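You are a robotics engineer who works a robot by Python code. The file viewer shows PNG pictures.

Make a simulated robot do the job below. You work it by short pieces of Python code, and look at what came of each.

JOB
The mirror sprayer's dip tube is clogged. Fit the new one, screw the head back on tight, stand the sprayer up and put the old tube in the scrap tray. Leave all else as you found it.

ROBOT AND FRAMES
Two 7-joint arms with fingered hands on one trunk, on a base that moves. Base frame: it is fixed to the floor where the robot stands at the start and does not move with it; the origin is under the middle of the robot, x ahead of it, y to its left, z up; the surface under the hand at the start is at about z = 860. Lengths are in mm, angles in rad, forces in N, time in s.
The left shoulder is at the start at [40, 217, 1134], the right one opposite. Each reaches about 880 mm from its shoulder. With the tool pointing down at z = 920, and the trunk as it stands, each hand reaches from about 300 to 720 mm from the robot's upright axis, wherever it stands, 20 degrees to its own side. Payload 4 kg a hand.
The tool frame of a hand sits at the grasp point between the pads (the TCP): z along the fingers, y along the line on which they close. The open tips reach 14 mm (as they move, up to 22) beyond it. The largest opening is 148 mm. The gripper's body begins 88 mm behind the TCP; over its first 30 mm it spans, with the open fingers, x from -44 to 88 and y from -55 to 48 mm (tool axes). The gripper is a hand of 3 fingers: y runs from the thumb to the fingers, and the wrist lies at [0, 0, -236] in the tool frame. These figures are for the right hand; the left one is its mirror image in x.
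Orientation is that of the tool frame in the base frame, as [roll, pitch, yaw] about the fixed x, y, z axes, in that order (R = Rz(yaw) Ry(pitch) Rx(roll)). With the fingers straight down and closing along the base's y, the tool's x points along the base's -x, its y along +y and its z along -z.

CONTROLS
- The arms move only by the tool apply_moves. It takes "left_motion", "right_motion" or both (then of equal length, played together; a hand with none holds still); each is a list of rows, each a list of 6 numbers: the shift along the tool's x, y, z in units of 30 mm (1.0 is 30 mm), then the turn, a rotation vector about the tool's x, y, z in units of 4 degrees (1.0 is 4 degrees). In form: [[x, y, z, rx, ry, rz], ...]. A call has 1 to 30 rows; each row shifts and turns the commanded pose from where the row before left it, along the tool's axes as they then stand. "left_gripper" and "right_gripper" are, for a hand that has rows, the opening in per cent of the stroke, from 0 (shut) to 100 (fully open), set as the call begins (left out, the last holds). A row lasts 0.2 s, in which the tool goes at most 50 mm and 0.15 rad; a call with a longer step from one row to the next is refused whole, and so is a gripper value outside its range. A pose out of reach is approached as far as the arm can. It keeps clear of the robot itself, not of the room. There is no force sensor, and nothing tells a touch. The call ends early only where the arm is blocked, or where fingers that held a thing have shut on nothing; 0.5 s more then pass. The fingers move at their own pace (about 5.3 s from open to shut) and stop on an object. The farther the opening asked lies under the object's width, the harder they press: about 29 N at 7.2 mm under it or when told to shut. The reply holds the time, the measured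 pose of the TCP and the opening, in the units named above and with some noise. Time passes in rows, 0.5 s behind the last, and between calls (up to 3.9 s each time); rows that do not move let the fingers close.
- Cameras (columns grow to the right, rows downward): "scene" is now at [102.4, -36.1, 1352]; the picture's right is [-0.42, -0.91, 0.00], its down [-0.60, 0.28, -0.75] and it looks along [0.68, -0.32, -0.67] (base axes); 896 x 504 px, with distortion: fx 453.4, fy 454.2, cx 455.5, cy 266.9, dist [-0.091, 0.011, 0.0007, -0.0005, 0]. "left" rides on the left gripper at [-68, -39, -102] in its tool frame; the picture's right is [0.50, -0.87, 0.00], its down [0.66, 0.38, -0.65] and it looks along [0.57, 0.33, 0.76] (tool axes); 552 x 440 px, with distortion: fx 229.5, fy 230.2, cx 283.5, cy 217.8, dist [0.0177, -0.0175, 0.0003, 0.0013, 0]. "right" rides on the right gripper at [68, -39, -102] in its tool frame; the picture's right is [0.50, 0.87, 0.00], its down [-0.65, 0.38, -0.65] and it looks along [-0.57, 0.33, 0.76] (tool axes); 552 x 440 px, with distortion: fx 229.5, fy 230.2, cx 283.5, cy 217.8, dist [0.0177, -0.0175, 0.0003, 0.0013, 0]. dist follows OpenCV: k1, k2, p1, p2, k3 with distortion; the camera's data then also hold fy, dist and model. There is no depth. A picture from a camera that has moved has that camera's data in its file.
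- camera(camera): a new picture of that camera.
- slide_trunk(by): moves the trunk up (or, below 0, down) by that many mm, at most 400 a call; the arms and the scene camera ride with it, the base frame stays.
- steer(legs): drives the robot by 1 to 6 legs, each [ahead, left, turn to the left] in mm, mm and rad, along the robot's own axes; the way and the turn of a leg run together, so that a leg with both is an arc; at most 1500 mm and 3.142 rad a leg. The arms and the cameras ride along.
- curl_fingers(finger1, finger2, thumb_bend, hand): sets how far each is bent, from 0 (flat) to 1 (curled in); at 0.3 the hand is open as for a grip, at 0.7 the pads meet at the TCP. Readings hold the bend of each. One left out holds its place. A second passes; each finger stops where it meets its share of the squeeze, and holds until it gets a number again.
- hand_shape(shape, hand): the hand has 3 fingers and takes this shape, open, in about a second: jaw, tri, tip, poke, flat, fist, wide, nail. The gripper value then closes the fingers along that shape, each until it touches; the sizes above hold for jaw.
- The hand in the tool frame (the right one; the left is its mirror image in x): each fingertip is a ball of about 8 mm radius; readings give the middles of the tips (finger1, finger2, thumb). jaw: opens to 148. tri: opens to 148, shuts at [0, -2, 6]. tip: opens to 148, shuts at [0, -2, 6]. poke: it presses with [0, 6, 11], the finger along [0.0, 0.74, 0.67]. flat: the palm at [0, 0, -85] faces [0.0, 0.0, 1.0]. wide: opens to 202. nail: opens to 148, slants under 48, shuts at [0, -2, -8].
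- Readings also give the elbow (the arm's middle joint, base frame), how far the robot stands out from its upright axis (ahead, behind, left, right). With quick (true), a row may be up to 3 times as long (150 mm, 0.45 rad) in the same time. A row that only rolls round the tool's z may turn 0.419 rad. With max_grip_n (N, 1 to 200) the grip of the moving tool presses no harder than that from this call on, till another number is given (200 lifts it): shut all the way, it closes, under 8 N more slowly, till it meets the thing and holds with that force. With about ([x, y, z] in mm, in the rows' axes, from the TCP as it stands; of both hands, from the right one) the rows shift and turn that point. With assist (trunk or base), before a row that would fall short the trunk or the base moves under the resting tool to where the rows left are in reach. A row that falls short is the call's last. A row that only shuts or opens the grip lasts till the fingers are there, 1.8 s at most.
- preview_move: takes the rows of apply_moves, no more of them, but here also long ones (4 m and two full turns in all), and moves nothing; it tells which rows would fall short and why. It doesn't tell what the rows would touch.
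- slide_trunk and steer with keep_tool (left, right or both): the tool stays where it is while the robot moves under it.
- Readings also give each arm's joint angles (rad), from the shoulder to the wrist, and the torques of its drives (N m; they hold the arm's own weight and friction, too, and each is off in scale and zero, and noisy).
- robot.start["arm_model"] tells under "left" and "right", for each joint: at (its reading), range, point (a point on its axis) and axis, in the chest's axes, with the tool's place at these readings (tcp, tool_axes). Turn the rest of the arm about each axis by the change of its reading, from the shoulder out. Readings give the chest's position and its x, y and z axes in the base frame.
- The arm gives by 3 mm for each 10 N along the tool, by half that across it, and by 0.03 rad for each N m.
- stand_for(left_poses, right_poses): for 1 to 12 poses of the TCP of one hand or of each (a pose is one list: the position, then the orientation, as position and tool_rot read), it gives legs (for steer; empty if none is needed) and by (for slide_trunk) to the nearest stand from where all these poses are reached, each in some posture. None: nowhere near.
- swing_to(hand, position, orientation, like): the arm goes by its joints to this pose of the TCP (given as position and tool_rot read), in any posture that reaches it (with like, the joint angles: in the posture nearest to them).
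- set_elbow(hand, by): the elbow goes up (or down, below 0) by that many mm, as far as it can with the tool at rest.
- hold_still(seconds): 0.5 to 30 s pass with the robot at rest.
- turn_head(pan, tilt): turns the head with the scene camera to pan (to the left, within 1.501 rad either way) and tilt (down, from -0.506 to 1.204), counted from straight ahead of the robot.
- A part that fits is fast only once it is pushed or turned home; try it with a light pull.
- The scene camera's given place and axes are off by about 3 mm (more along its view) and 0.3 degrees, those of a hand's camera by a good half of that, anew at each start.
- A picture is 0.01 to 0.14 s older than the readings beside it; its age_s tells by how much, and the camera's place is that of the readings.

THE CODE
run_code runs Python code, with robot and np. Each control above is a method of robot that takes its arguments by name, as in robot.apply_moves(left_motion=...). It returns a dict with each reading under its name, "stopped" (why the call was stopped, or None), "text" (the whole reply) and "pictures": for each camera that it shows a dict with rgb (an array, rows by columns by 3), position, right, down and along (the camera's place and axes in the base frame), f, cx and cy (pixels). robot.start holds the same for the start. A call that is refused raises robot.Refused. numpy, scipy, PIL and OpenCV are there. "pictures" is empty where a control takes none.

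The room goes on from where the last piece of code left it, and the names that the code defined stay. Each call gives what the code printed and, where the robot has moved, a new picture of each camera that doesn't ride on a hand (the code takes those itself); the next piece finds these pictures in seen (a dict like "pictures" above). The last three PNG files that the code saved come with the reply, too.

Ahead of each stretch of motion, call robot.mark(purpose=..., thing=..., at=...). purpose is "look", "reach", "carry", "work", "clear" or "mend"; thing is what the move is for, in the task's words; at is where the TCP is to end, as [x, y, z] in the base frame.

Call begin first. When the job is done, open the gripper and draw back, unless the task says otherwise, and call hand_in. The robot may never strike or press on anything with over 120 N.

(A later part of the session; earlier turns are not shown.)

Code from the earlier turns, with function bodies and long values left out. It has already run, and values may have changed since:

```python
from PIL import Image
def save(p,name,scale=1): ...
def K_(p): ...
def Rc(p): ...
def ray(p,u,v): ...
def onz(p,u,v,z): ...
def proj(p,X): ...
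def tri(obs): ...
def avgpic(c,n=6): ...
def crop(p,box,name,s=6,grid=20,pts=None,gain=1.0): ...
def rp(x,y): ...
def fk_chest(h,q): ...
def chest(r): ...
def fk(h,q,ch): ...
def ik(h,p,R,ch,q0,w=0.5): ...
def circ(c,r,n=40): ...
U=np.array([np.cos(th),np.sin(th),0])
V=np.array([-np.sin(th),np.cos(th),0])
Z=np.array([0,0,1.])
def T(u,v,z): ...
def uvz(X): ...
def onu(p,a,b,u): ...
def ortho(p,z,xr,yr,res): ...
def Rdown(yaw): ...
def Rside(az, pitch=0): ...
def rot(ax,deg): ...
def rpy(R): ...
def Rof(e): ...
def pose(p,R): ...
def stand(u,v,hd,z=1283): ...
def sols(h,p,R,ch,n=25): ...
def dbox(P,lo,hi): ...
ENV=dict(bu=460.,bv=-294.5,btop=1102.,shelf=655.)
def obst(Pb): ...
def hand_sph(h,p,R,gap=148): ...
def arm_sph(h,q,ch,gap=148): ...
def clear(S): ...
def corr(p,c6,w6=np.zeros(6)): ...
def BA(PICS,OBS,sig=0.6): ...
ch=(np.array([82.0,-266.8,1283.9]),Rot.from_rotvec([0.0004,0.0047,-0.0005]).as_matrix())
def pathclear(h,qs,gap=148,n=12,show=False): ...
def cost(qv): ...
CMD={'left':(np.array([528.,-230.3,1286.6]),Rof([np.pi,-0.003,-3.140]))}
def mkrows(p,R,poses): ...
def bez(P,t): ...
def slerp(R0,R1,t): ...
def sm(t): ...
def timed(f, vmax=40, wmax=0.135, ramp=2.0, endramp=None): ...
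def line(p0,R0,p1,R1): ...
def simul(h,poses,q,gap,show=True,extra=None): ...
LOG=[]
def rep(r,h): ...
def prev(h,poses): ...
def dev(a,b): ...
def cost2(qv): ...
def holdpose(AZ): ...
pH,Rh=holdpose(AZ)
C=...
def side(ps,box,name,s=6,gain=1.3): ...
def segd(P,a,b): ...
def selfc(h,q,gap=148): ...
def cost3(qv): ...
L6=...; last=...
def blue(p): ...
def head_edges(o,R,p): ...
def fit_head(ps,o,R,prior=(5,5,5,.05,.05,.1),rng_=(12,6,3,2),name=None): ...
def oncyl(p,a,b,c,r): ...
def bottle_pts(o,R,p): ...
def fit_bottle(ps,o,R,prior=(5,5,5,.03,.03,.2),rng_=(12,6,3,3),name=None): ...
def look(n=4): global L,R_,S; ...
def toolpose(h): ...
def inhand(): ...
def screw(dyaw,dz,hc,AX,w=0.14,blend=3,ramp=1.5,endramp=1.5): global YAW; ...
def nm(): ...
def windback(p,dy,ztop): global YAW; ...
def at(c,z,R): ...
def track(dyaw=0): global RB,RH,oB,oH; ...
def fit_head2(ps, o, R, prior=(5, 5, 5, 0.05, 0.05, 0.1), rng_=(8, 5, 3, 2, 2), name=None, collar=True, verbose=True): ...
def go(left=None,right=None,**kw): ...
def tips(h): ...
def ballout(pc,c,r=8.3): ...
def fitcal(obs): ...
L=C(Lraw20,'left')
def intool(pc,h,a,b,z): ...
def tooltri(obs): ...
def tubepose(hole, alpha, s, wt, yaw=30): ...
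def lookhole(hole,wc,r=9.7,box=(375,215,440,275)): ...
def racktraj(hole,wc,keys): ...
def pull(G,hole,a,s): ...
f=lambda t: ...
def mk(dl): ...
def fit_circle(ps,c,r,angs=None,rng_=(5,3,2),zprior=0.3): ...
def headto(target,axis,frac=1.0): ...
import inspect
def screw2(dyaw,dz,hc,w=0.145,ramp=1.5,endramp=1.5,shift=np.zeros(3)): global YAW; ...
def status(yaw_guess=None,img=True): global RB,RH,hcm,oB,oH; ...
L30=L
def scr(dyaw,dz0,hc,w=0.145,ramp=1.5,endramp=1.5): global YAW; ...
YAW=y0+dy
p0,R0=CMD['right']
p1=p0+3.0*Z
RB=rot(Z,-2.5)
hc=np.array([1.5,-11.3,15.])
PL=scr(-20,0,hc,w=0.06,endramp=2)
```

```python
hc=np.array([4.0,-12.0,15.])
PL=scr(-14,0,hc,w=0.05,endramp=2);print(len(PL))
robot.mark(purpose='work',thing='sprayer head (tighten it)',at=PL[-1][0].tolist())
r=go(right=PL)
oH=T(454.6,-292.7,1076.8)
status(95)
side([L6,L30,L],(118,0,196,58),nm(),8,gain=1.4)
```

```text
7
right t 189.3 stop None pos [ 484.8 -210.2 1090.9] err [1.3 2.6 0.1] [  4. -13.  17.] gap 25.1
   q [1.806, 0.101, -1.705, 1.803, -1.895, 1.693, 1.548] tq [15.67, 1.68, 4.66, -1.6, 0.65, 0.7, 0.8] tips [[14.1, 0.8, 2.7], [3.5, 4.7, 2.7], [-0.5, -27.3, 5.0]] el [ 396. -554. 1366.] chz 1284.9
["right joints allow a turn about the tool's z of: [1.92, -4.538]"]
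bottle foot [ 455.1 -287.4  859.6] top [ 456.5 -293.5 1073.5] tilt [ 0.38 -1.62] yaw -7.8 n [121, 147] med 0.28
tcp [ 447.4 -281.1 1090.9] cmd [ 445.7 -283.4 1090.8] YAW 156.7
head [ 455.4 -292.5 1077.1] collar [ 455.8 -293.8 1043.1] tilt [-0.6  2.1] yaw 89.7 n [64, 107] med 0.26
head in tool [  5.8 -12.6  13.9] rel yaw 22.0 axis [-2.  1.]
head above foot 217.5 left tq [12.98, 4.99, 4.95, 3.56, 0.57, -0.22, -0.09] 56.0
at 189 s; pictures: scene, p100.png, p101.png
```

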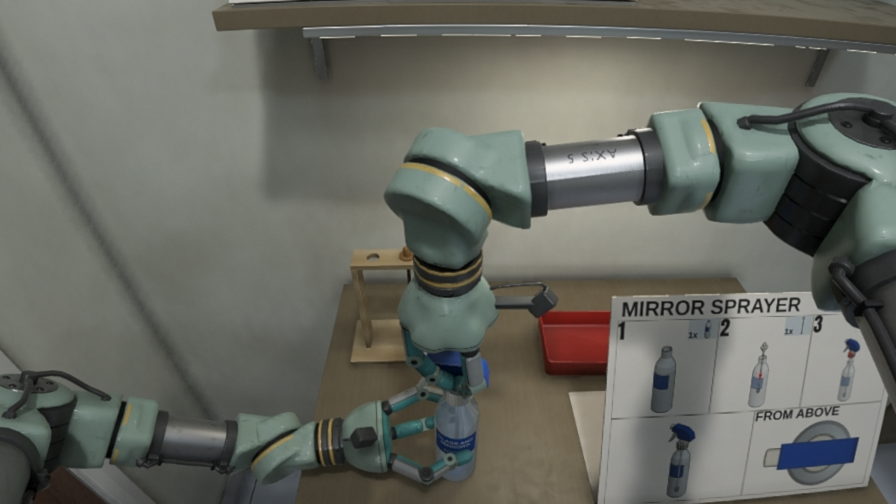

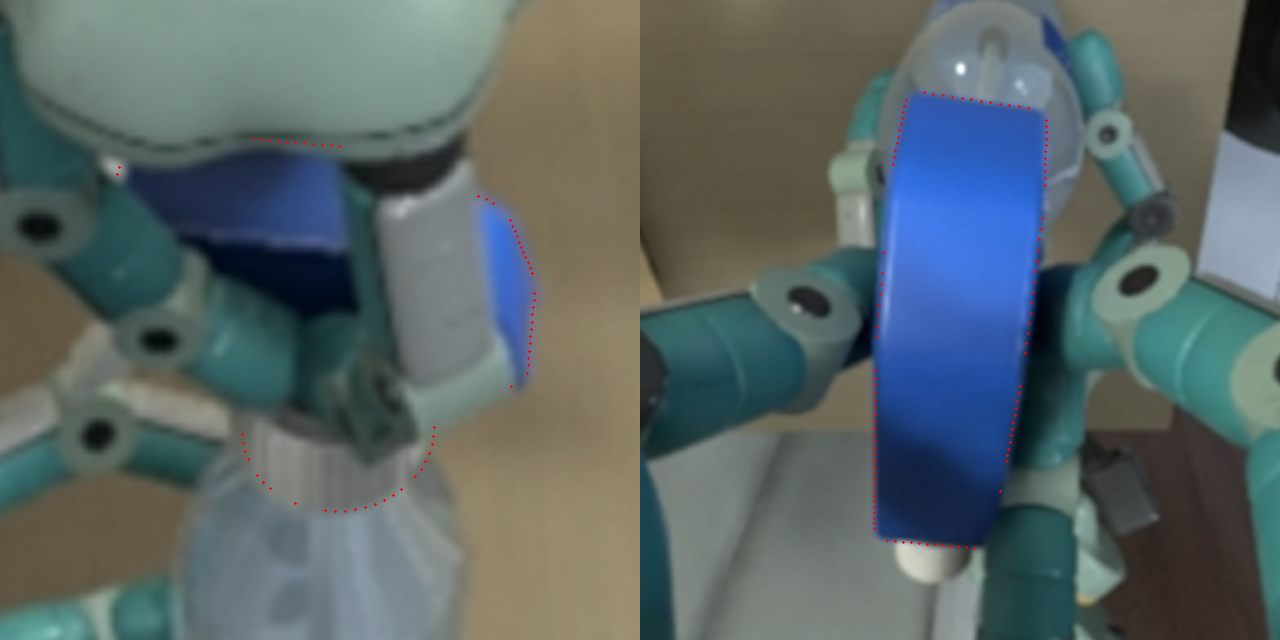

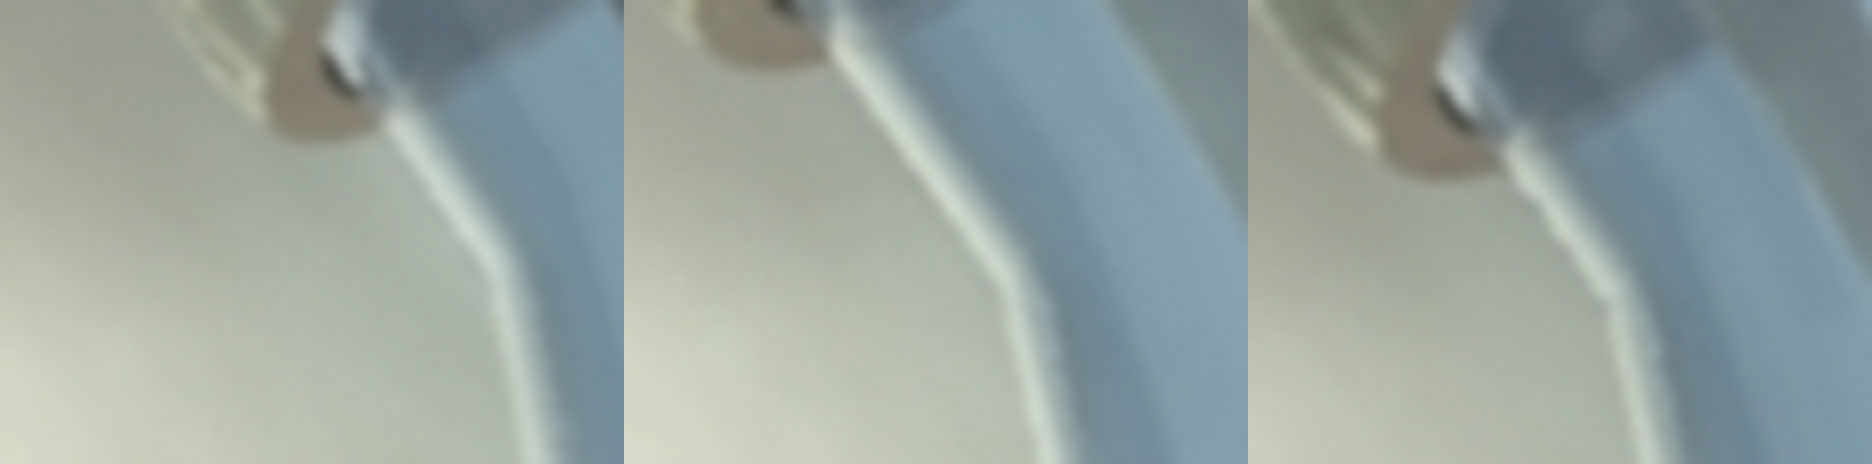

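```python
p0,R0=CMD['right'];y0=YAW
PL=[(p0,R0)]*2
for t,z in ((.15,0),(.4,0),(.68,1),(.9,6),(1,18),(1,34),(1,48),(1,55)):
    R=Rdown(y0+20*t);c=hc[:2]+(np.array([0,-8])-hc[:2])*t
    PL.append((at(c,p0[2]+z,R),R))
robot.mark(purpose='clear',thing='sprayer head',at=PL[-1][0].tolist())
r=go(right=PL,rg=50);YAW=y0+20
oH=T(454.6,-292.7,1076.8)
status(95)
side([L6,L30,L],(118,0,196,58),nm(),8,gain=1.4)
```

```text
right t 193.2 stop None pos [ 486.2 -218.  1146.2] err [1.3 2.7 0.4] [ -3.  -3. -16.] gap 74.5
   q [1.925, 0.122, -1.677, 1.77, -1.777, 1.742, 1.147] tq [17.89, 1.35, 5.78, -1.49, 0.07, 0.17, -0.14] tips [[39.1, 21.9, 7.0], [-38.9, 23.9, 6.3], [-0.5, -45.0, 7.0]] el [ 379. -562. 1405.] chz 1284.9
["right joints allow a turn about the tool's z of: [1.92, -4.014]"]
bottle foot [ 456.1 -288.2  858. ] top [ 457.3 -292.1 1071.9] tilt [ 0.32 -1.06] yaw -2.6 n [117, 148] med 0.32
tcp [ 447.6 -289.  1146.2] cmd [ 446.  -291.5 1145.8] YAW 176.7
head [ 456.3 -290.3 1076. ] collar [ 456.9 -290.1 1042.1] tilt [-1.  -0.3] yaw 95.6 n [143, 118] med 0.25
head in tool [-0.9 -8.5 70.2] rel yaw 9.8 axis [0.7 0.7]
head above foot 218.1 left tq [12.9, 4.48, 4.92, 4.19, 0.14, -0.47, -0.02] 56.6
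at 193 s; pictures: scene, p102.png, p103.png
```

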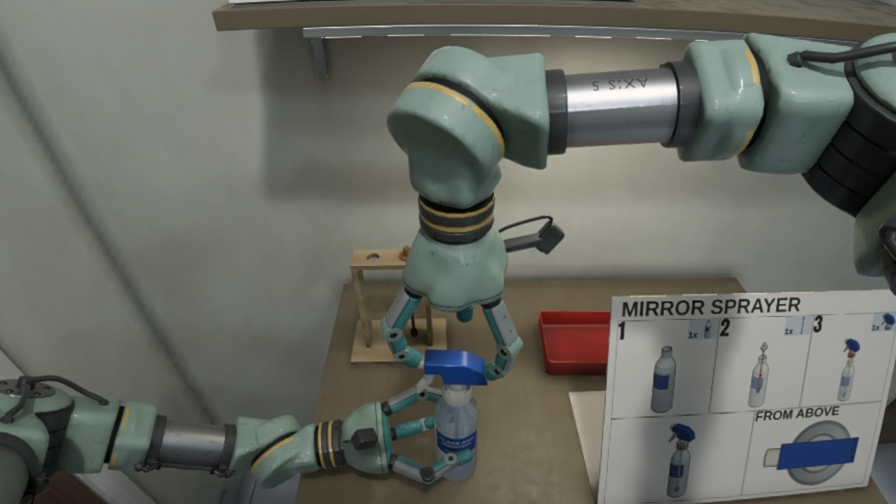

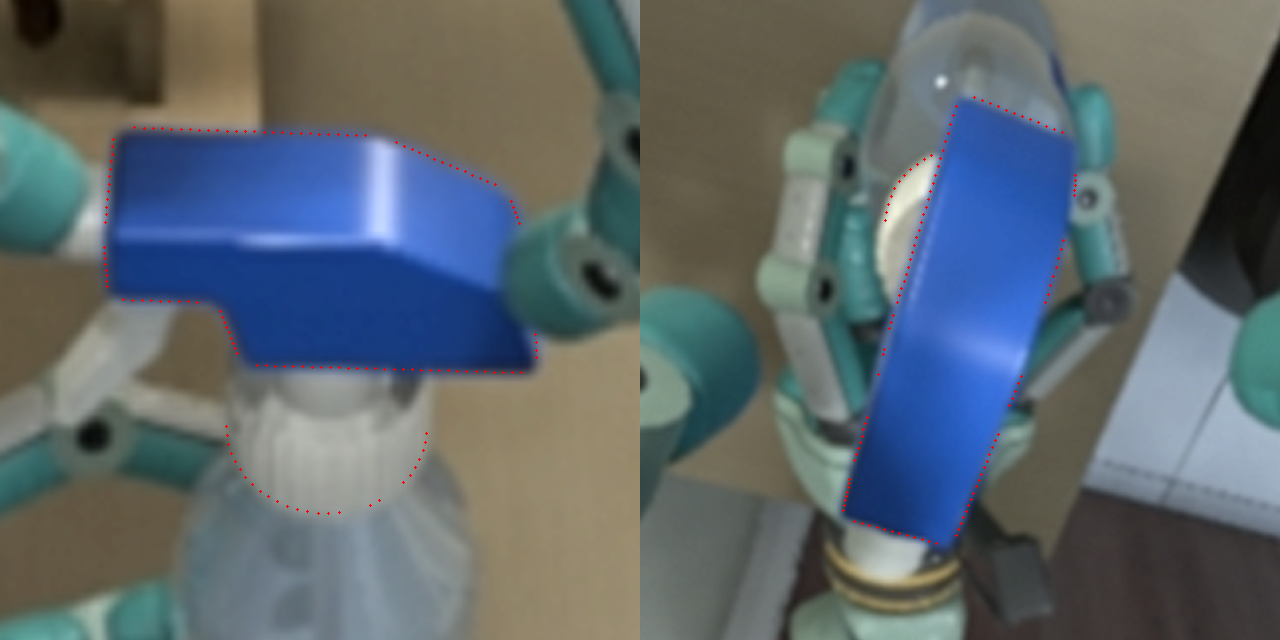

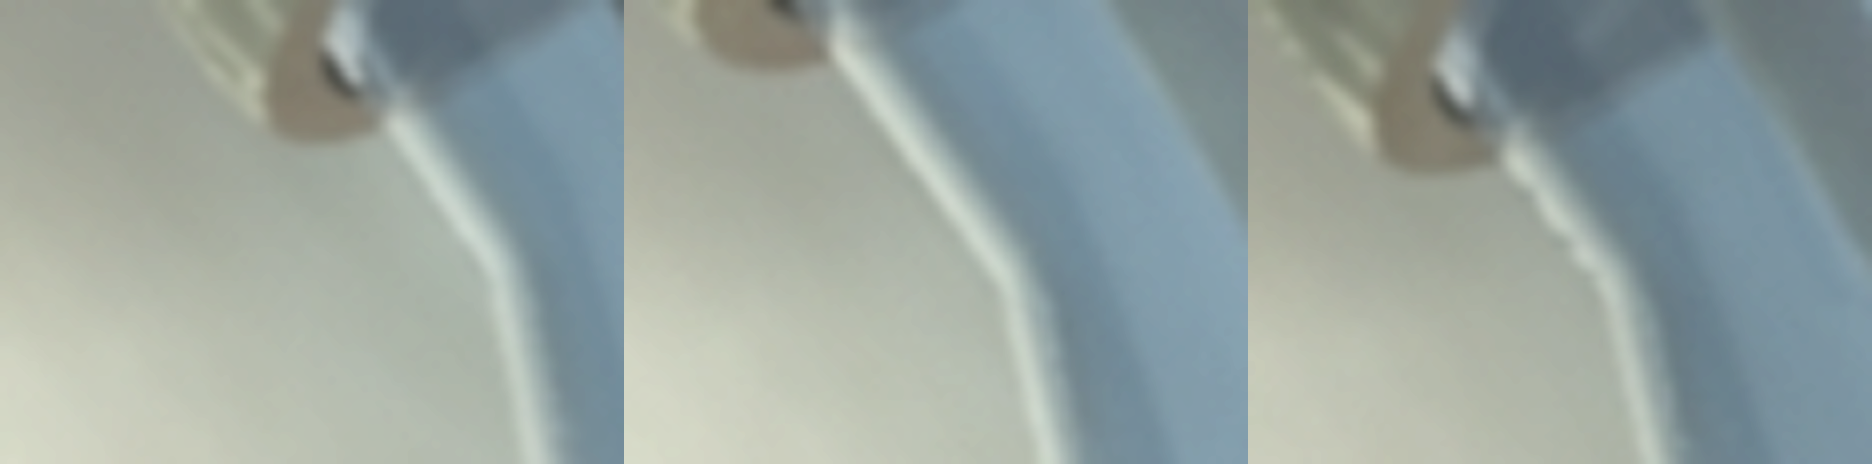

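```python
print(ENV)
for rr,c in LOG:
    if 'left' in c and 78<rr['clock']<142:
        R=c['left'][1]
        print(round(rr['clock'],1),uvz(c['left'][0]).round(1),uvz(np.array(rr['left_position'])).round(1),'z',uvz(R[:,2]).round(2),'y',uvz(R[:,1]).round(2),rr['left_finger_gap'],rr['left_joint angles'],'| R',uvz(c['right'][0]).round(0))
```

```text
{'bu': 456.0, 'bv': -293.0, 'btop': 1060.0, 'shelf': 642.0}
79.9 [ 470.4 -289.7  948. ] [ 469.6 -288.   949.5] z [ 0.16 -0.99 -0.  ] y [0.99 0.16 0.  ] 58.5 [1.045, 0.815, -2.004, 1.759, -2.007, -0.777, -1.375] | R [ 462. -284. 1149.]
81.8 [ 470.4 -289.7  948. ] [ 470.2 -288.3  949.6] z [ 0.16 -0.99 -0.  ] y [0.99 0.16 0.  ] 108.0 [1.047, 0.817, -2.005, 1.761, -2.007, -0.777, -1.374] | R [ 420. -510. 1180.]
84.2 [ 460.4 -228.5  954. ] [ 459.  -228.6  954.4] z [ 0.16 -0.99  0.  ] y [0.99 0.16 0.  ] 108.0 [1.073, 0.953, -2.066, 1.784, -2.1, -0.885, -1.25] | R [ 420. -530. 1180.]
88.4 [ 456.  -292.6 1113.8] [ 455.4 -293.8 1116.6] z [-0.  0. -1.] y [0.93 0.36 0.  ] 32.6 [2.239, 0.227, -2.199, 1.958, -1.356, 1.157, -1.574] | R [ 420. -530. 1180.]
90.1 [ 456.3 -292.2 1071.5] [ 456.3 -292.5 1072.6] z [-0.  0. -1.] y [0.93 0.36 0.  ] 25.4 [2.169, 0.201, -2.253, 1.977, -1.421, 1.059, -1.484] | R [ 420. -530. 1180.]
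91.6 [ 455.7 -293.4 1071.5] [ 456.  -292.4 1073.6] z [-0.  0. -1.] y [0.93 0.36 0.  ] 8.6 [2.169, 0.199, -2.251, 1.977, -1.422, 1.058, -1.478] | R [ 420. -530. 1180.]
92.8 [ 455.7 -293.4 1083.5] [ 455.8 -293.9 1085.7] z [-0.  0. -1.] y [0.93 0.36 0.  ] 8.5 [2.189, 0.206, -2.238, 1.974, -1.401, 1.084, -1.506] | R [ 420. -530. 1180.]
95.8 [ 453.6 -293.9 1283.5] [ 453.8 -294.3 1283.5] z [-0.  0. -1.] y [0.93 0.36 0.  ] 8.5 [2.503, 0.251, -2.093, 1.71, -1.162, 1.593, -1.988] | R [ 420. -530. 1180.]
98.6 [ 612.8 -221.2 1268.6] [ 613.4 -221.2 1269.9] z [ 0.32 -0.   -0.95] y [0.88 0.36 0.3 ] 8.9 [2.412, 0.377, -2.22, 1.599, -1.497, 1.417, -2.061] | R [ 420. -530. 1180.]
99.7 [ 621.  -221.1 1262.1] [ 621.3 -221.6 1262.2] z [ 0.33 -0.01 -0.95] y [0.88 0.36 0.3 ] 8.9 [2.391, 0.372, -2.224, 1.574, -1.504, 1.408, -2.072] | R [ 420. -530. 1180.]
101.4 [ 635.9 -221.1 1217.5] [ 635.2 -221.9 1219.7] z [ 0.33 -0.01 -0.95] y [0.88 0.36 0.3 ] 8.9 [2.307, 0.375, -2.239, 1.592, -1.555, 1.326, -2.0] | R [ 420. -530. 1180.]
104.7 [ 689.6 -221.7 1078.3] [ 689.1 -221.3 1080.7] z [ 0.04 -0.01 -1.  ] y [0.93 0.36 0.04] 8.9 [1.895, 0.262, -2.204, 1.065, -1.468, 1.473, -2.421] | R [ 420. -530. 1180.]
106.2 [ 689.6 -221.7 1076.3] [ 692.2 -220.6 1077.5] z [ 0.04 -0.01 -1.  ] y [0.93 0.36 0.04] 29.0 [1.892, 0.264, -2.204, 1.066, -1.47, 1.47, -2.417] | R [ 420. -530. 1180.]
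109.0 [ 689.6 -167.3 1077. ] [ 689.9 -166.3 1080.3] z [ 0.05 -0.   -1.  ] y [0.93 0.36 0.05] 29.2 [1.918, 0.391, -2.201, 1.169, -1.531, 1.464, -2.433] | R [ 420. -530. 1180.]
111.5 [ 690.3 -167.3 1076.3] [ 689.4 -166.5 1079.9] z [ 0.05 -0.   -1.  ] y [0.93 0.36 0.05] 10.3 [1.916, 0.391, -2.201, 1.166, -1.531, 1.463, -2.435] | R [ 420. -530. 1180.]
113.6 [ 669.2 -167.3 1117.9] [ 669.8 -166.8 1119.5] z [ 0.37 -0.   -0.93] y [0.86 0.36 0.35] 10.2 [2.072, 0.543, -2.185, 1.667, -1.888, 1.248, -1.881] | R [ 420. -530. 1180.]
115.5 [ 639.1 -167.6 1212.8] [ 637.5 -168.  1214. ] z [ 0.35 -0.   -0.94] y [0.87 0.36 0.33] 10.2 [2.26, 0.555, -2.143, 1.693, -1.761, 1.421, -2.016] | R [ 420. -530. 1180.]
117.4 [ 636.  -167.2 1238.2] [ 635.7 -166.9 1238.9] z [ 0.34 -0.   -0.94] y [0.88 0.36 0.31] 10.2 [2.297, 0.539, -2.135, 1.641, -1.712, 1.48, -2.096] | R [ 420. -530. 1180.]
121.4 [ 455.8 -293.2 1282. ] [ 454.  -293.1 1281.8] z [ 0.03 -0.   -1.  ] y [0.93 0.36 0.03] 10.2 [2.393, 0.307, -1.916, 1.735, -1.365, 1.714, -1.904] | R [ 420. -530. 1180.]
123.8 [ 455.5 -293.2 1230.8] [ 454.5 -291.4 1233.3] z [ 0.07  0.   -1.  ] y [0.93 0.36 0.06] 10.2 [2.32, 0.321, -1.927, 1.868, -1.438, 1.578, -1.737] | R [ 420. -530. 1180.]
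126.1 [ 455.5 -293.5 1080. ] [ 454.5 -292.8 1081.7] z [ 0.07  0.   -1.  ] y [0.93 0.36 0.06] 10.2 [2.063, 0.281, -2.059, 2.03, -1.691, 1.286, -1.391] | R [ 420. -530. 1180.]
127.2 [ 456.2 -293.2 1071.8] [ 454.3 -292.3 1074.2] z [ 0.07  0.   -1.  ] y [0.93 0.36 0.06] 10.2 [2.047, 0.279, -2.07, 2.032, -1.707, 1.276, -1.377] | R [ 420. -530. 1180.]
128.1 [ 456.2 -293.2 1071.8] [ 454.6 -292.4 1073.9] z [ 0.07  0.   -1.  ] y [0.93 0.36 0.06] 37.3 [2.047, 0.279, -2.07, 2.032, -1.709, 1.276, -1.377] | R [ 420. -530. 1180.]
133.2 [ 463.5 -235.2  953. ] [ 462.9 -235.2  955.7] z [ 0.16 -0.99 -0.  ] y [0.99 0.16 0.  ] 111.9 [0.974, 0.962, -1.904, 1.773, -2.234, -0.808, -1.171] | R [ 420. -530. 1180.]
134.5 [ 469.5 -290.   947. ] [ 469.4 -289.7  948.8] z [ 0.16 -0.99 -0.  ] y [0.99 0.16 0.  ] 102.6 [0.935, 0.841, -1.838, 1.754, -2.187, -0.689, -1.278] | R [ 420. -530. 1180.]
138.3 [ 469.5 -290.   947. ] [ 469.5 -289.2  949. ] z [ 0.16 -0.99 -0.  ] y [0.99 0.16 0.  ] 57.9 [0.934, 0.84, -1.838, 1.754, -2.187, -0.688, -1.279] | R [ 463. -284. 1149.]
138.5 [ 469.5 -290.   947. ] [ 469.4 -289.4  949. ] z [ 0.16 -0.99 -0.  ] y [0.99 0.16 0.  ] 57.9 [0.934, 0.84, -1.838, 1.754, -2.187, -0.688, -1.279] | R [ 463. -284. 1149.]
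140.3 [ 469.5 -290.   947. ] [ 469.5 -289.2  949. ] z [ 0.16 -0.99 -0.  ] y [0.99 0.16 0.  ] 57.9 [0.934, 0.84, -1.838, 1.754, -2.187, -0.688, -1.279] | R [ 464. -284. 1112.]
141.6 [ 469.5 -290.   947. ] [ 469.6 -289.2  949. ] z [ 0.16 -0.99 -0.  ] y [0.99 0.16 0.  ] 57.8 [0.934, 0.84, -1.838, 1.754, -2.187, -0.689, -1.278] | R [ 465. -284. 1093.]
at 193 s; pictures: none, as the robot has not moved
```

```python
ENV.update(bu=456.5,bv=-290.,btop=1111.)
print(ch)
p0,R0=CMD['right'];p1=T(420,-530,1185)
PR=timed(lambda t:(bez([p0,p0+30*Z-40*V,p1],t),R0),36,0.13,2,3)
print(len(PR),simul('right',PR,np.array(last['right_joint angles']),75,False)[1])
robot.mark(purpose='clear',thing='sprayer (let it stand)',at=p1.tolist())
r=go(right=PR,left=[CMD['left']]*len(PR),lg=74)
look();oB=T(456,-289,860.4);oB,RB=fit_bottle([L,S],oB,RB)[:2]
Image.fromarray(np.hstack([L['rgb'],R_['rgb']]).astype(np.uint8)).save(nm())
```

```text
(array([  82. , -266.8, 1283.9]), array([[ 1.   ,  0.001,  0.005],
       [-0.   ,  1.   , -0.   ],
       [-0.005,  0.   ,  1.   ]]))
10 {'table': 275, 'shelf': 150, 'rack': 201, 'tray': 302, 'card': 70, 'bottle': 83, 'head': 26}
left t 196.0 stop None pos [ 508.2 -216.7  949.6] err [ 0.3 -1.1  2.6] [ 0.  1. -2.] gap 110.3
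   q [0.935, 0.84, -1.838, 1.754, -2.187, -0.689, -1.278] tq [12.49, 5.53, 4.81, 4.39, 0.11, -0.49, -0.02] tips [[-54.1, 30.9, 5.3], [54.4, 32.1, 5.5], [0.3, -62.7, 5.9]] el [ 353.  151. 1124.] chz 1283.7
right t 196.0 stop None pos [ 492.9 -461.  1183.7] err [-2.4 -0.6 -1.3] [ -3.  -3. -16.] gap 74.5
   q [2.089, 0.761, -1.792, 2.039, -1.775, 1.862, 0.712] tq [15.49, -3.18, 5.58, -1.52, 0.12, 0.22, -0.01] tips [[39.1, 21.9, 7.0], [-38.9, 23.9, 6.3], [-0.5, -45.0, 7.0]] el [ 253. -761. 1421.] chz 1283.7
["left joints allow a turn about the tool's z of: [2.094, -4.363]", "right joints allow a turn about the tool's z of: [2.793, -3.665]"]
bottle foot [ 455.  -288.8  859.1] top [ 457.1 -291.7 1073. ] tilt [ 0.55 -0.78] yaw -3.1 n [135, 163] med 0.26
at 196 s; pictures: scene, p104.png
```

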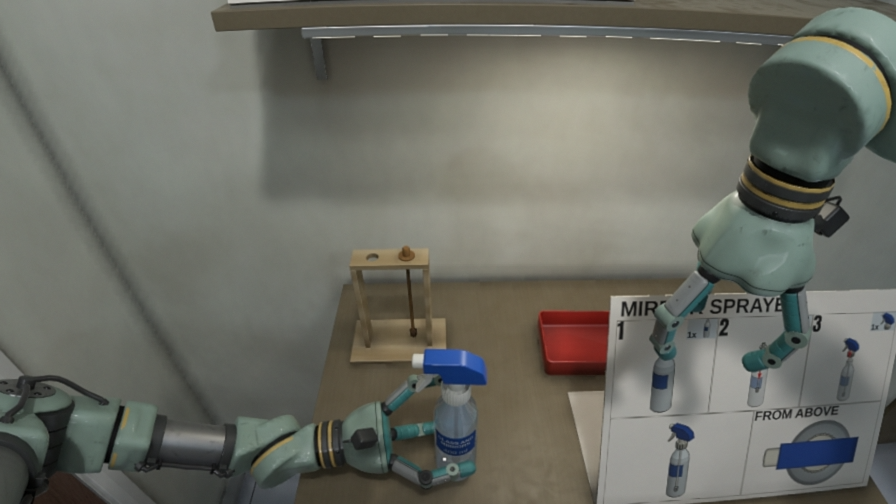

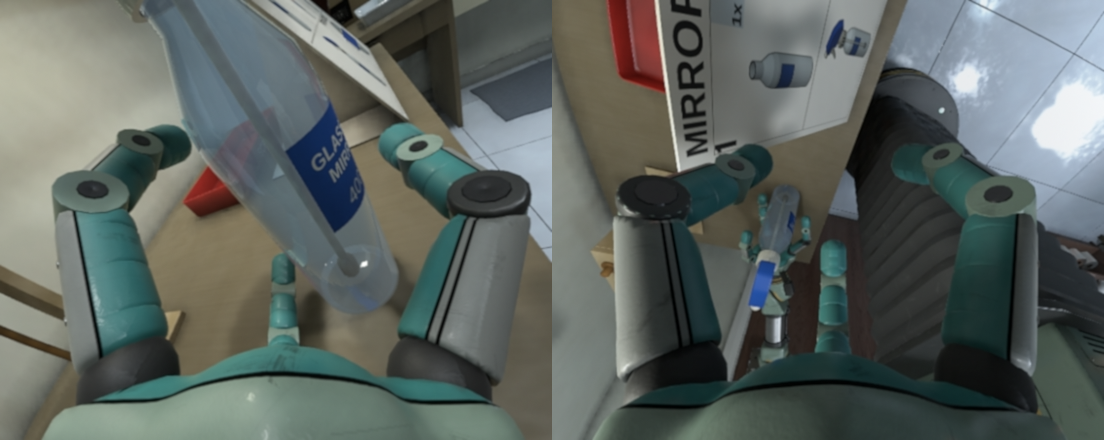

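```python
ch=(np.array(last['chest position']),np.array(last['chest axes']).T);print(ch)
FO=T(690.8,-221.5,1062.8)
crop(S,(375,230,440,345),nm(),9,grid=5,gain=1.3,pts=proj(S,np.vstack([circ(FO,13,24),FO+14*Z,FO-190*Z])))
print(proj(R_,FO[None]))
crop(R_,(20,240,90,300),nm(),12,grid=5,gain=1.3,pts=proj(R_,np.vstack([circ(FO,13,24),FO+14*Z])))
p0,R0=CMD['left'];d=Rh[:,2]
Rn=rot(V,-3)@Rdown(30);Ra=rot(V,-15)@Rdown(30)
pg=T(690.6,-221.7,1076.3)
pa=pg+rot(V,-15)@Z*30
q0=np.array(last['left_joint angles'])
def path(bias,m1,m2):
    pb=p0-d*62+5*Z
    def f(t):
        if t<.2: return p0+(pb-p0)*t/.2,R0
        s=(t-.2)/.8
        return bez([pb,pb-d*m1+10*Z,m2,pa],s),rot(Z,bias*np.sin(np.pi*s))@slerp(R0,Ra,s**1.2)
    return timed(f,28,0.125,2,3)
for bias in (0,10,-10):
    PL=path(bias,70,T(600,-200,1150))
    print(bias,len(PL));prev('left',PL)
    print(simul('left',PL,q0,110,bias==0))
```

```text
(array([  81.7, -266.4, 1283.7]), array([[ 1.   , -0.   ,  0.004],
       [ 0.   ,  1.   ,  0.   ],
       [-0.004, -0.   ,  1.   ]]))
[[ 59.622 264.838]]
0 18
every row is in reach
left fingertips at the last pose, as now bent (base frame): [[762.0, -146.0, 1114.0], [710.0, -52.0, 1104.0], [657.0, -146.0, 1086.0]]
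[ 468. -283.  948.] [ 0.93  0.85 -1.84  1.73 -2.2  -0.71 -1.25] 0.0 el [ 351.  154. 1121.] [('bottle', 7), ('table', 15), ('head', 24)]
[ 465. -264.  949.] [ 0.94  0.89 -1.86  1.74 -2.23 -0.75 -1.21] 0.0 el [ 344.  166. 1128.] [('bottle', 11), ('table', 16), ('head', 26)]
[ 461. -238.  951.] [ 0.94  0.95 -1.87  1.75 -2.26 -0.8  -1.16] 0.0 el [ 334.  182. 1138.] [('table', 19), ('bottle', 26), ('head', 28)]
[ 460. -214.  957.] [ 1.    1.03 -1.91  1.82 -2.29 -0.72 -1.16] 0.0 el [ 324.  202. 1161.] [('table', 28), ('head', 29), ('bottle', 43)]
[ 467. -202.  972.] [ 1.08  1.11 -1.91  1.93 -2.39 -0.52 -1.13] 0.0 el [ 316.  219. 1187.] [('head', 33), ('table', 47), ('bottle', 48)]
[ 480. -195.  990.] [ 1.26  1.14 -1.99  2.01 -2.46 -0.33 -1.07] 0.0 el [ 318.  226. 1218.] [('head', 44), ('bottle', 47), ('table', 67)]
[ 497. -191. 1009.] [ 1.5   1.14 -2.15  2.07 -2.54 -0.17 -0.97] 0.0 el [ 329.  224. 1255.] [('head', 31), ('bottle', 43), ('table', 89)]
[ 515. -190. 1029.] [ 1.77  1.07 -2.35  2.1  -2.52 -0.07 -0.91] 0.0 el [ 347.  211. 1302.] [('head', 19), ('bottle', 41), ('table', 111)]
[ 534. -191. 1047.] [ 1.99  0.95 -2.52  2.1  -2.47 -0.01 -0.85] 0.0 el [ 364.  186. 1353.] [('head', 15), ('bottle', 45), ('rack', 101)]
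[ 553. -193. 1064.] [ 2.03  0.92 -2.44  2.08 -1.62  0.2  -1.71] 0.0 el [ 370.  175. 1369.] [('head', 24), ('bottle', 56), ('rack', 85)]
[ 574. -196. 1080.] [ 2.1   0.83 -2.42  2.02 -1.57  0.35 -1.73] 0.0 el [ 380.  152. 1395.] [('head', 36), ('bottle', 67), ('rack', 73)]
[ 596. -201. 1094.] [ 2.14  0.73 -2.41  1.94 -1.51  0.49 -1.78] 0.0 el [ 391.  123. 1419.] [('head', 48), ('rack', 54), ('bottle', 83)]
[ 617. -205. 1104.] [ 2.14  0.64 -2.37  1.84 -1.48  0.66 -1.84] 0.0 el [ 403.   93. 1432.] [('rack', 38), ('head', 65), ('shelf', 83)]
[ 638. -210. 1110.] [ 2.14  0.54 -2.35  1.72 -1.47  0.81 -1.9 ] 0.0 el [ 414.   60. 1440.] [('rack', 30), ('shelf', 56), ('head', 84)]
[ 657. -215. 1112.] [ 2.12  0.44 -2.35  1.59 -1.45  0.94 -1.97] 0.0 el [ 425.   23. 1444.] [('rack', 29), ('shelf', 35), ('head', 102)]
[ 672. -219. 1110.] [ 2.09  0.35 -2.35  1.47 -1.46  1.06 -2.02] 0.0 el [ 434.   -9. 1441.] [('shelf', 23), ('rack', 32), ('head', 117)]
[ 680. -221. 1107.] [ 2.07  0.3  -2.35  1.39 -1.47  1.13 -2.06] 0.0 el [ 439.  -28. 1436.] [('shelf', 17), ('rack', 32), ('head', 125)]
[ 683. -222. 1105.] [ 2.06  0.28 -2.35  1.37 -1.48  1.15 -2.07] 0.0 el [ 441.  -34. 1434.] [('shelf', 16), ('rack', 32), ('head', 127)]
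(array([ 2.061,  0.283, -2.35 ,  1.367, -1.478,  1.151, -2.069]), {'table': 15, 'shelf': 16, 'rack': 29, 'tray': 198, 'card': 173, 'bottle': 7, 'head': 15})
10 18
every row is in reach
left fingertips at the last pose, as now bent (base frame): [[762.0, -146.0, 1114.0], [710.0, -52.0, 1104.0], [657.0, -146.0, 1086.0]]
(array([ 1.613,  0.437, -1.484,  1.367, -2.391,  1.892, -2.304]), {'table': 15, 'shelf': 16, 'rack': 30, 'tray': 198, 'card': 173, 'bottle': 7, 'head': 6})
-10 18
left hand would fall short: row 9, 10, 11, 12, 13, 14, 15, 16, 17 (row 9: joint 3, 5 at its end (1 is at the shoulder); short by 11.0 mm and 0.052 rad; another posture of the arm reaches the last pose; with assist the robot looks for a place from which the rows are in reach)
left fingertips at the last pose, as now bent (base frame): [[761.0, -146.0, 1114.0], [710.0, -52.0, 1104.0], [657.0, -146.0, 1087.0]]
(array([ 1.982,  0.346, -2.177,  1.367, -1.676,  1.297, -2.07 ]), {'table': 15, 'shelf': 16, 'rack': 27, 'tray': 198, 'card': 173, 'bottle': 7, 'head': 23})
at 196 s; pictures: scene, p105.png, p106.png
```

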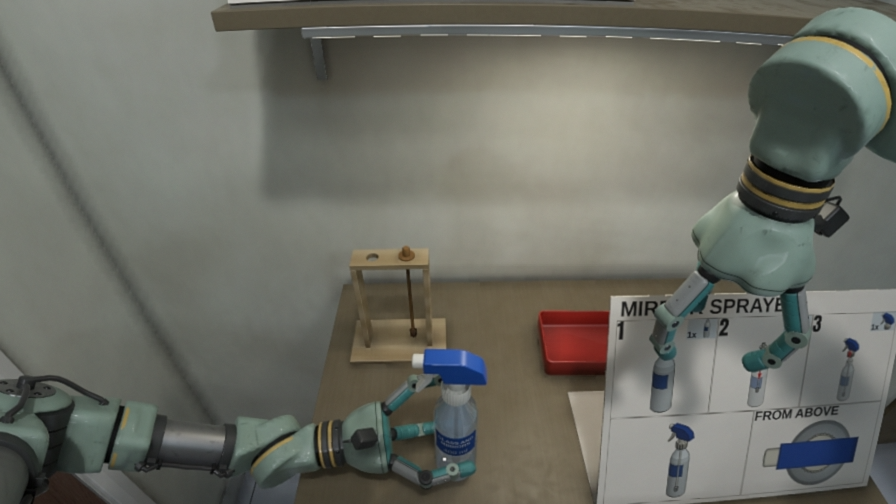

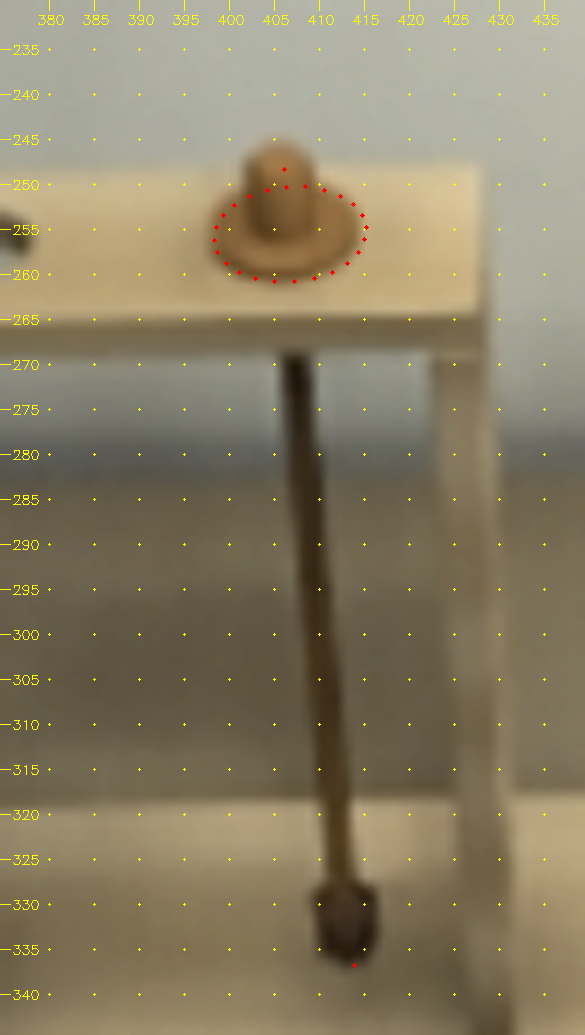

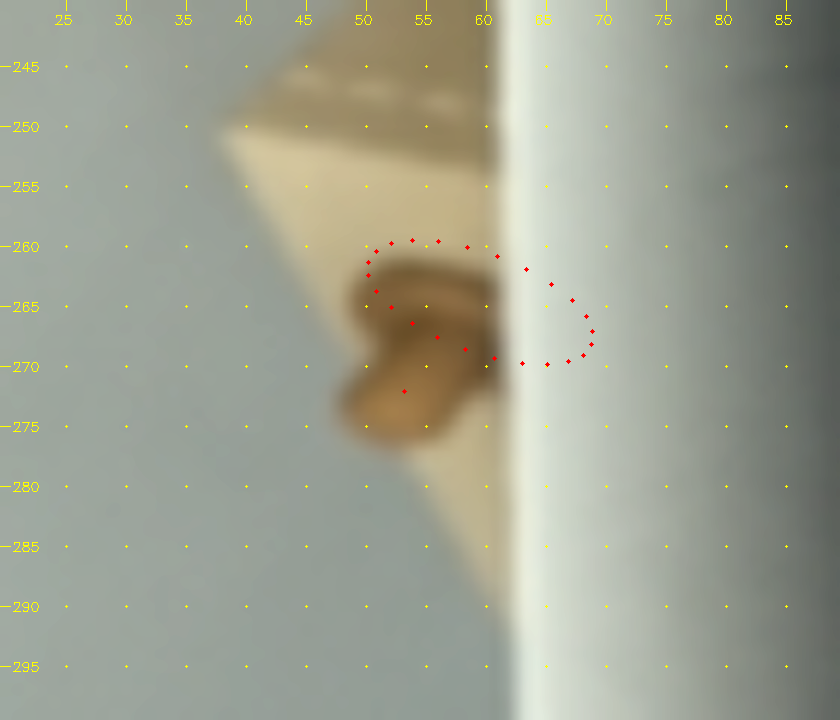

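```python
pb=p0-d*66+5*Z
P1=[(p0+(pb-p0)*t,R0) for t in (.12,.38,.7,1)]
q1,c1=simul('left',P1,q0,110,False);print(c1)
def path2(bias,m1,m2,pw=1.2):
    return timed(lambda s:(bez([pb,pb-d*m1+10*Z+15*U,m2,pa],s),rot(Z,bias*np.sin(np.pi*s))@slerp(R0,Ra,s**pw)),26,0.115,1.5,3)
for bias in (-3,0,3,6,10):
    PL=path2(bias,100,T(590,-175,1150))
    print(bias,len(PL));prev('left',P1+PL)
    q=q1;dq=0;out={}
    for i,pr in enumerate(PL):
        qn,c=simul('left',[pr],q,max(28,110-5.6*i),bias==3);dq=max(dq,np.abs(qn-q).max());q=qn
        for k,v in c.items(): out[k]=min(out.get(k,999),v)
    print(q,round(dq,2),out)
```

```text
{'table': 15, 'shelf': 395, 'rack': 137, 'tray': 200, 'card': 174, 'bottle': 7, 'head': 24}
-3 16
left hand would fall short: row 11, 12, 13, 14, 15, 16, 17, 18, 19 (row 11: joint 3, 5 at its end (1 is at the shoulder); short by 18.0 mm and 0.087 rad; another posture of the arm reaches the last pose; with assist the robot looks for a place from which the rows are in reach)
left fingertips at the last pose, as now bent (base frame): [[762.0, -146.0, 1114.0], [710.0, -52.0, 1104.0], [657.0, -146.0, 1086.0]]
[ 1.931  0.375 -2.073  1.367 -1.788  1.385 -2.084] 1.64 {'table': 22, 'shelf': 16, 'rack': 27, 'tray': 263, 'card': 200, 'bottle': 43, 'head': 30}
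0 16
left hand would fall short: row 11, 12, 13, 14, 15, 16, 17, 18, 19 (row 11: joint 3, 5 at its end (1 is at the shoulder); short by 13.0 mm and 0.052 rad; another posture of the arm reaches the last pose; with assist the robot looks for a place from which the rows are in reach)
left fingertips at the last pose, as now bent (base frame): [[762.0, -146.0, 1114.0], [710.0, -52.0, 1104.0], [657.0, -146.0, 1086.0]]
[ 1.957  0.361 -2.125  1.367 -1.732  1.341 -2.076] 1.45 {'table': 22, 'shelf': 16, 'rack': 27, 'tray': 263, 'card': 200, 'bottle': 43, 'head': 31}
3 16
every row is in reach
left fingertips at the last pose, as now bent (base frame): [[762.0, -146.0, 1114.0], [710.0, -52.0, 1104.0], [657.0, -146.0, 1086.0]]
[ 459. -216.  953.] [ 0.95  1.   -1.88  1.77 -2.29 -0.8  -1.13] 0.0 el [ 324.  197. 1149.] [('table', 22), ('head', 31), ('bottle', 43)]
[ 464. -195.  963.] [ 1.05  1.09 -1.94  1.87 -2.3  -0.66 -1.16] 0.0 el [ 315.  217. 1178.] [('table', 38), ('head', 41), ('bottle', 55)]
[ 474. -181.  978.] [ 1.13  1.16 -1.93  1.96 -2.41 -0.47 -1.11] 0.0 el [ 304.  232. 1202.] [('head', 51), ('table', 60), ('bottle', 60)]
[ 487. -173.  995.] [ 1.3   1.2  -2.02  2.04 -2.5  -0.29 -1.03] 0.0 el [ 304.  238. 1230.] [('head', 53), ('bottle', 62), ('table', 80)]
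[ 502. -168. 1014.] [ 1.57  1.19 -2.21  2.09 -2.55 -0.14 -0.95] 0.0 el [ 315.  235. 1267.] [('head', 46), ('bottle', 64), ('table', 103)]
[ 519. -167. 1033.] [ 1.85  1.11 -2.42  2.12 -2.52 -0.04 -0.9 ] 0.0 el [ 333.  222. 1312.] [('head', 41), ('bottle', 67), ('rack', 119)]
[ 537. -169. 1051.] [ 2.05  1.   -2.57  2.12 -2.1   0.03 -1.22] 0.1 el [ 350.  198. 1359.] [('head', 46), ('bottle', 75), ('rack', 103)]
[ 556. -172. 1068.] [ 2.13  0.91 -2.57  2.1  -1.73  0.16 -1.54] 0.0 el [ 361.  177. 1389.] [('head', 57), ('bottle', 87), ('rack', 89)]
[ 576. -178. 1083.] [ 2.14  0.85 -2.47  2.04 -1.63  0.37 -1.65] 0.0 el [ 371.  160. 1402.] [('head', 62), ('rack', 76), ('bottle', 102)]
[ 596. -184. 1095.] [ 2.14  0.78 -2.39  1.96 -1.59  0.55 -1.72] 0.0 el [ 384.  135. 1415.] [('rack', 63), ('head', 69), ('shelf', 115)]
[ 616. -192. 1105.] [ 2.15  0.68 -2.36  1.85 -1.54  0.7  -1.79] 0.0 el [ 398.  104. 1429.] [('rack', 50), ('head', 83), ('shelf', 84)]
[ 636. -200. 1111.] [ 2.13  0.58 -2.32  1.73 -1.53  0.86 -1.87] 0.0 el [ 413.   70. 1435.] [('rack', 41), ('shelf', 57), ('head', 100)]
[ 656. -209. 1112.] [ 2.1   0.47 -2.29  1.6  -1.54  1.01 -1.94] 0.0 el [ 426.   34. 1435.] [('shelf', 36), ('rack', 36), ('head', 118)]
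[ 671. -216. 1110.] [ 2.06  0.38 -2.28  1.47 -1.55  1.12 -2.01] 0.0 el [ 437.    1. 1431.] [('shelf', 24), ('rack', 33), ('head', 133)]
[ 680. -220. 1107.] [ 2.04  0.33 -2.28  1.39 -1.56  1.19 -2.05] 0.0 el [ 442.  -19. 1426.] [('shelf', 17), ('rack', 30), ('head', 143)]
[ 683. -222. 1105.] [ 2.03  0.31 -2.28  1.37 -1.56  1.21 -2.07] 0.0 el [ 444.  -26. 1424.] [('shelf', 16), ('rack', 27), ('head', 146)]
[ 2.029  0.311 -2.278  1.367 -1.563  1.212 -2.065] 0.43 {'table': 22, 'shelf': 16, 'rack': 27, 'tray': 263, 'card': 200, 'bottle': 43, 'head': 31}
6 16
every row is in reach
left fingertips at the last pose, as now bent (base frame): [[762.0, -146.0, 1114.0], [710.0, -52.0, 1104.0], [657.0, -146.0, 1086.0]]
[ 1.892  0.394 -1.996  1.367 -1.867  1.45  -2.099] 0.26 {'table': 22, 'shelf': 16, 'rack': 27, 'tray': 263, 'card': 200, 'bottle': 43, 'head': 31}
10 17
every row is in reach
left fingertips at the last pose, as now bent (base frame): [[762.0, -146.0, 1114.0], [710.0, -52.0, 1104.0], [657.0, -146.0, 1086.0]]
[ 1.691  0.439 -1.624  1.367 -2.243  1.769 -2.23 ] 0.26 {'table': 21, 'shelf': 16, 'rack': 27, 'tray': 263, 'card': 200, 'bottle': 43, 'head': 31}
at 196 s; pictures: scene
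```

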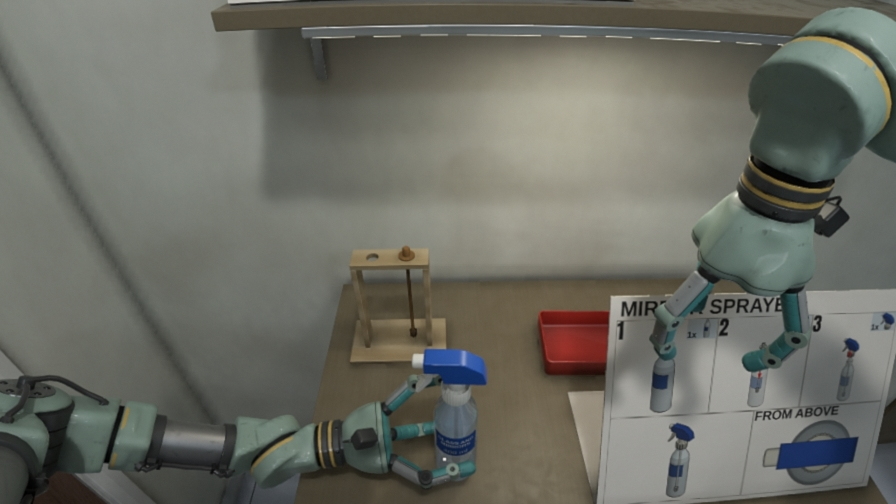

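```python
Ra=rot(V,-16)@Rdown(30);pa=pg+rot(V,-16)@Z*27
PL=path2(7,100,T(590,-175,1150));prev('left',P1+PL)
print(simul('left',PL,q1,60,False))
robot.mark(purpose='clear',thing='sprayer bottle',at=pb.tolist())
r=go(left=P1)
robot.mark(purpose='reach',thing='old dip tube in the rack',at=pg.tolist())
r=go(left=PL,lg=19)
look()
print(clear(arm_sph('left',np.array(last['left_joint angles']),ch,28)))
print(proj(L,FO[None]))
crop(L,(235,130,335,230),nm(),9,grid=5,gain=1.3,pts=proj(L,np.vstack([circ(FO,13,24),FO+14*Z])))
```

```text
every row is in reach
left fingertips at the last pose, as now bent (base frame): [[762.0, -146.0, 1112.0], [710.0, -52.0, 1102.0], [658.0, -146.0, 1083.0]]
(array([ 1.813,  0.425, -1.857,  1.389, -2.028,  1.555, -2.111]), {'table': 32, 'shelf': 21, 'rack': 28, 'tray': 268, 'card': 198, 'bottle': 33, 'head': 44})
left t 197.4 stop None pos [ 486.1 -152.1  954.5] err [-1.4  0.7  2.5] [ 0.  3. -5.] gap 110.3
   q [0.955, 0.988, -1.899, 1.777, -2.257, -0.826, -1.155] tq [11.91, 5.7, 4.3, 3.99, 0.11, -0.51, 0.05] tips [[-54.1, 30.9, 5.3], [54.4, 32.1, 5.5], [0.3, -62.7, 5.9]] el [ 330.  191. 1146.] chz 1283.7
["left joints allow a turn about the tool's z of: [2.269, -4.363]"]
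left t 201.8 stop None pos [ 708.3 -114.9 1104.7] err [-0.5  0.9  2.4] [-3. -4. -2.] gap 28.2
   q [2.033, 0.344, -2.243, 1.429, -1.637, 1.22, -2.009] tq [20.69, -0.05, 4.93, -1.49, -0.15, 0.06, -0.05] tips [[-18.4, 11.0, 6.2], [18.4, 11.0, 5.5], [0.7, -22.5, 5.9]] el [ 442.  -15. 1424.] chz 1284.2
["left joints allow a turn about the tool's z of: [0.873, -5.061]"]
{'table': 228, 'shelf': 22, 'rack': 32, 'tray': 301, 'card': 199, 'bottle': 164, 'head': 140}
[[289.343 163.337]]
at 202 s; pictures: scene, p107.png
```

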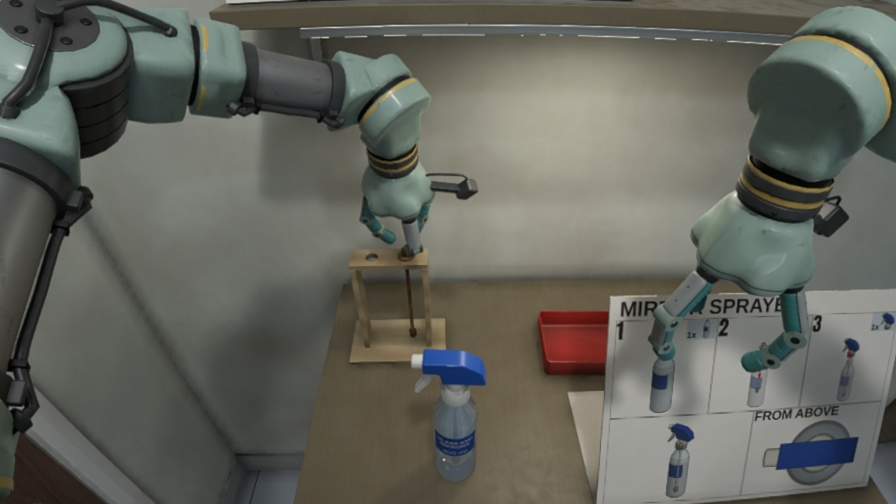

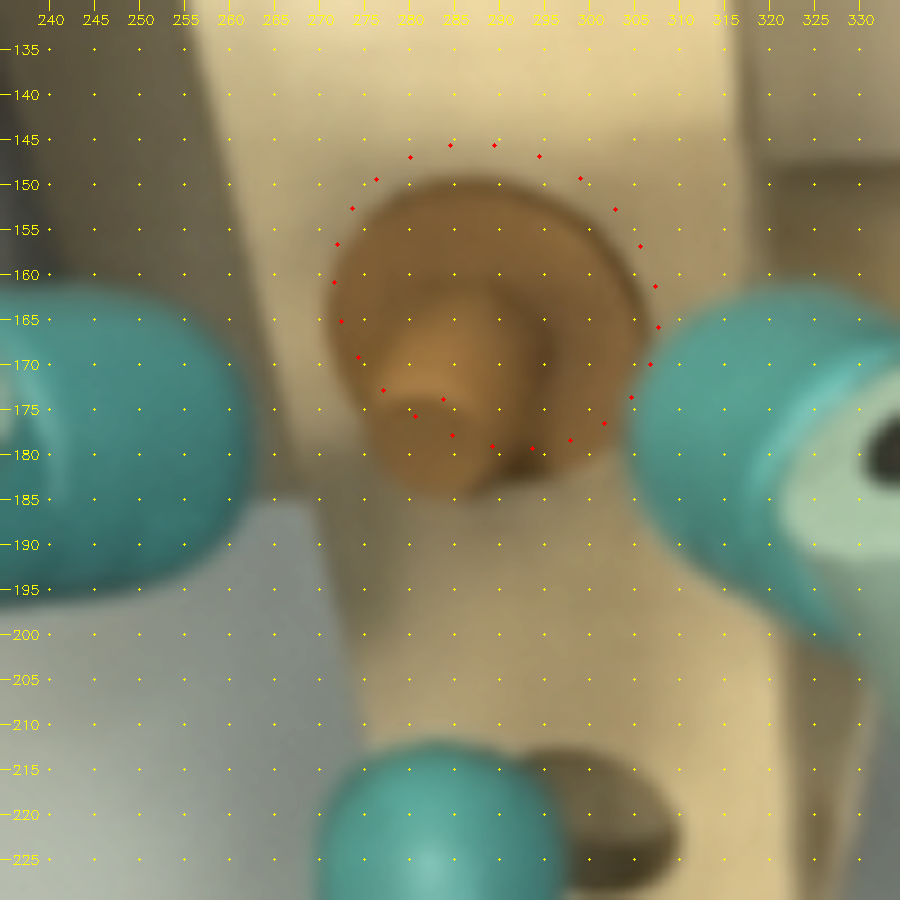

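```python
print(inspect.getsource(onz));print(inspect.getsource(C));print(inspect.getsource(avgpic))
print('flange',uvz(onz(L,289,166.5,1062.8)),'other hole',uvz(onz(L,298,221,1060.6)))
pf,Rf,J=fk('left',np.array(last['left_joint angles']),ch);print('fk',uvz(pf),'meas',uvz(toolpose('left')[0]),'cmd',uvz(CMD['left'][0]))
p,R=CMD['left'];print('cam in cmd tool',(R.T@(L['position']-p)).round(1),(R.T@L['along']).round(3))
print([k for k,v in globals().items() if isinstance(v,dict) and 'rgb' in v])
```

```text
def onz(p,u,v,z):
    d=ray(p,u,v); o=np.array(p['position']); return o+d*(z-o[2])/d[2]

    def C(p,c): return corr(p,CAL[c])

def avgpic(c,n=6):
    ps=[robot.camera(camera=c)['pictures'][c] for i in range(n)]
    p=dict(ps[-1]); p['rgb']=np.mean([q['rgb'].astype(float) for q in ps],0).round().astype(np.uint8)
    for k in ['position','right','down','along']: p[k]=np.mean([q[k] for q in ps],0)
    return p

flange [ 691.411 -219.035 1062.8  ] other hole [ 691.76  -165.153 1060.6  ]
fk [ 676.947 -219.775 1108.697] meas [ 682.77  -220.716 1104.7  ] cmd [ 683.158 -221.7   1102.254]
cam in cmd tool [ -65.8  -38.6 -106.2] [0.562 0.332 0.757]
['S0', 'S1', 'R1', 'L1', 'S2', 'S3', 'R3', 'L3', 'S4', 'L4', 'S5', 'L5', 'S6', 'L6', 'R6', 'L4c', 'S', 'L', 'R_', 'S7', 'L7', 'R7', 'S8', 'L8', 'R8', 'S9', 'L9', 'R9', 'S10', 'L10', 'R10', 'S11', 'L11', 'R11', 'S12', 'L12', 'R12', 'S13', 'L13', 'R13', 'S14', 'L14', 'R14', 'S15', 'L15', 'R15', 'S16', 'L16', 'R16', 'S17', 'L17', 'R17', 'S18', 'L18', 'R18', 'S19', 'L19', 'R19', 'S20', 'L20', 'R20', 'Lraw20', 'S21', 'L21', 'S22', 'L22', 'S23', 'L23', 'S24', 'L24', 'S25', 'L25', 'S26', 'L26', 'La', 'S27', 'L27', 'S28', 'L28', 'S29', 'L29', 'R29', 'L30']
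at 202 s; pictures: none, as the robot has not moved
```

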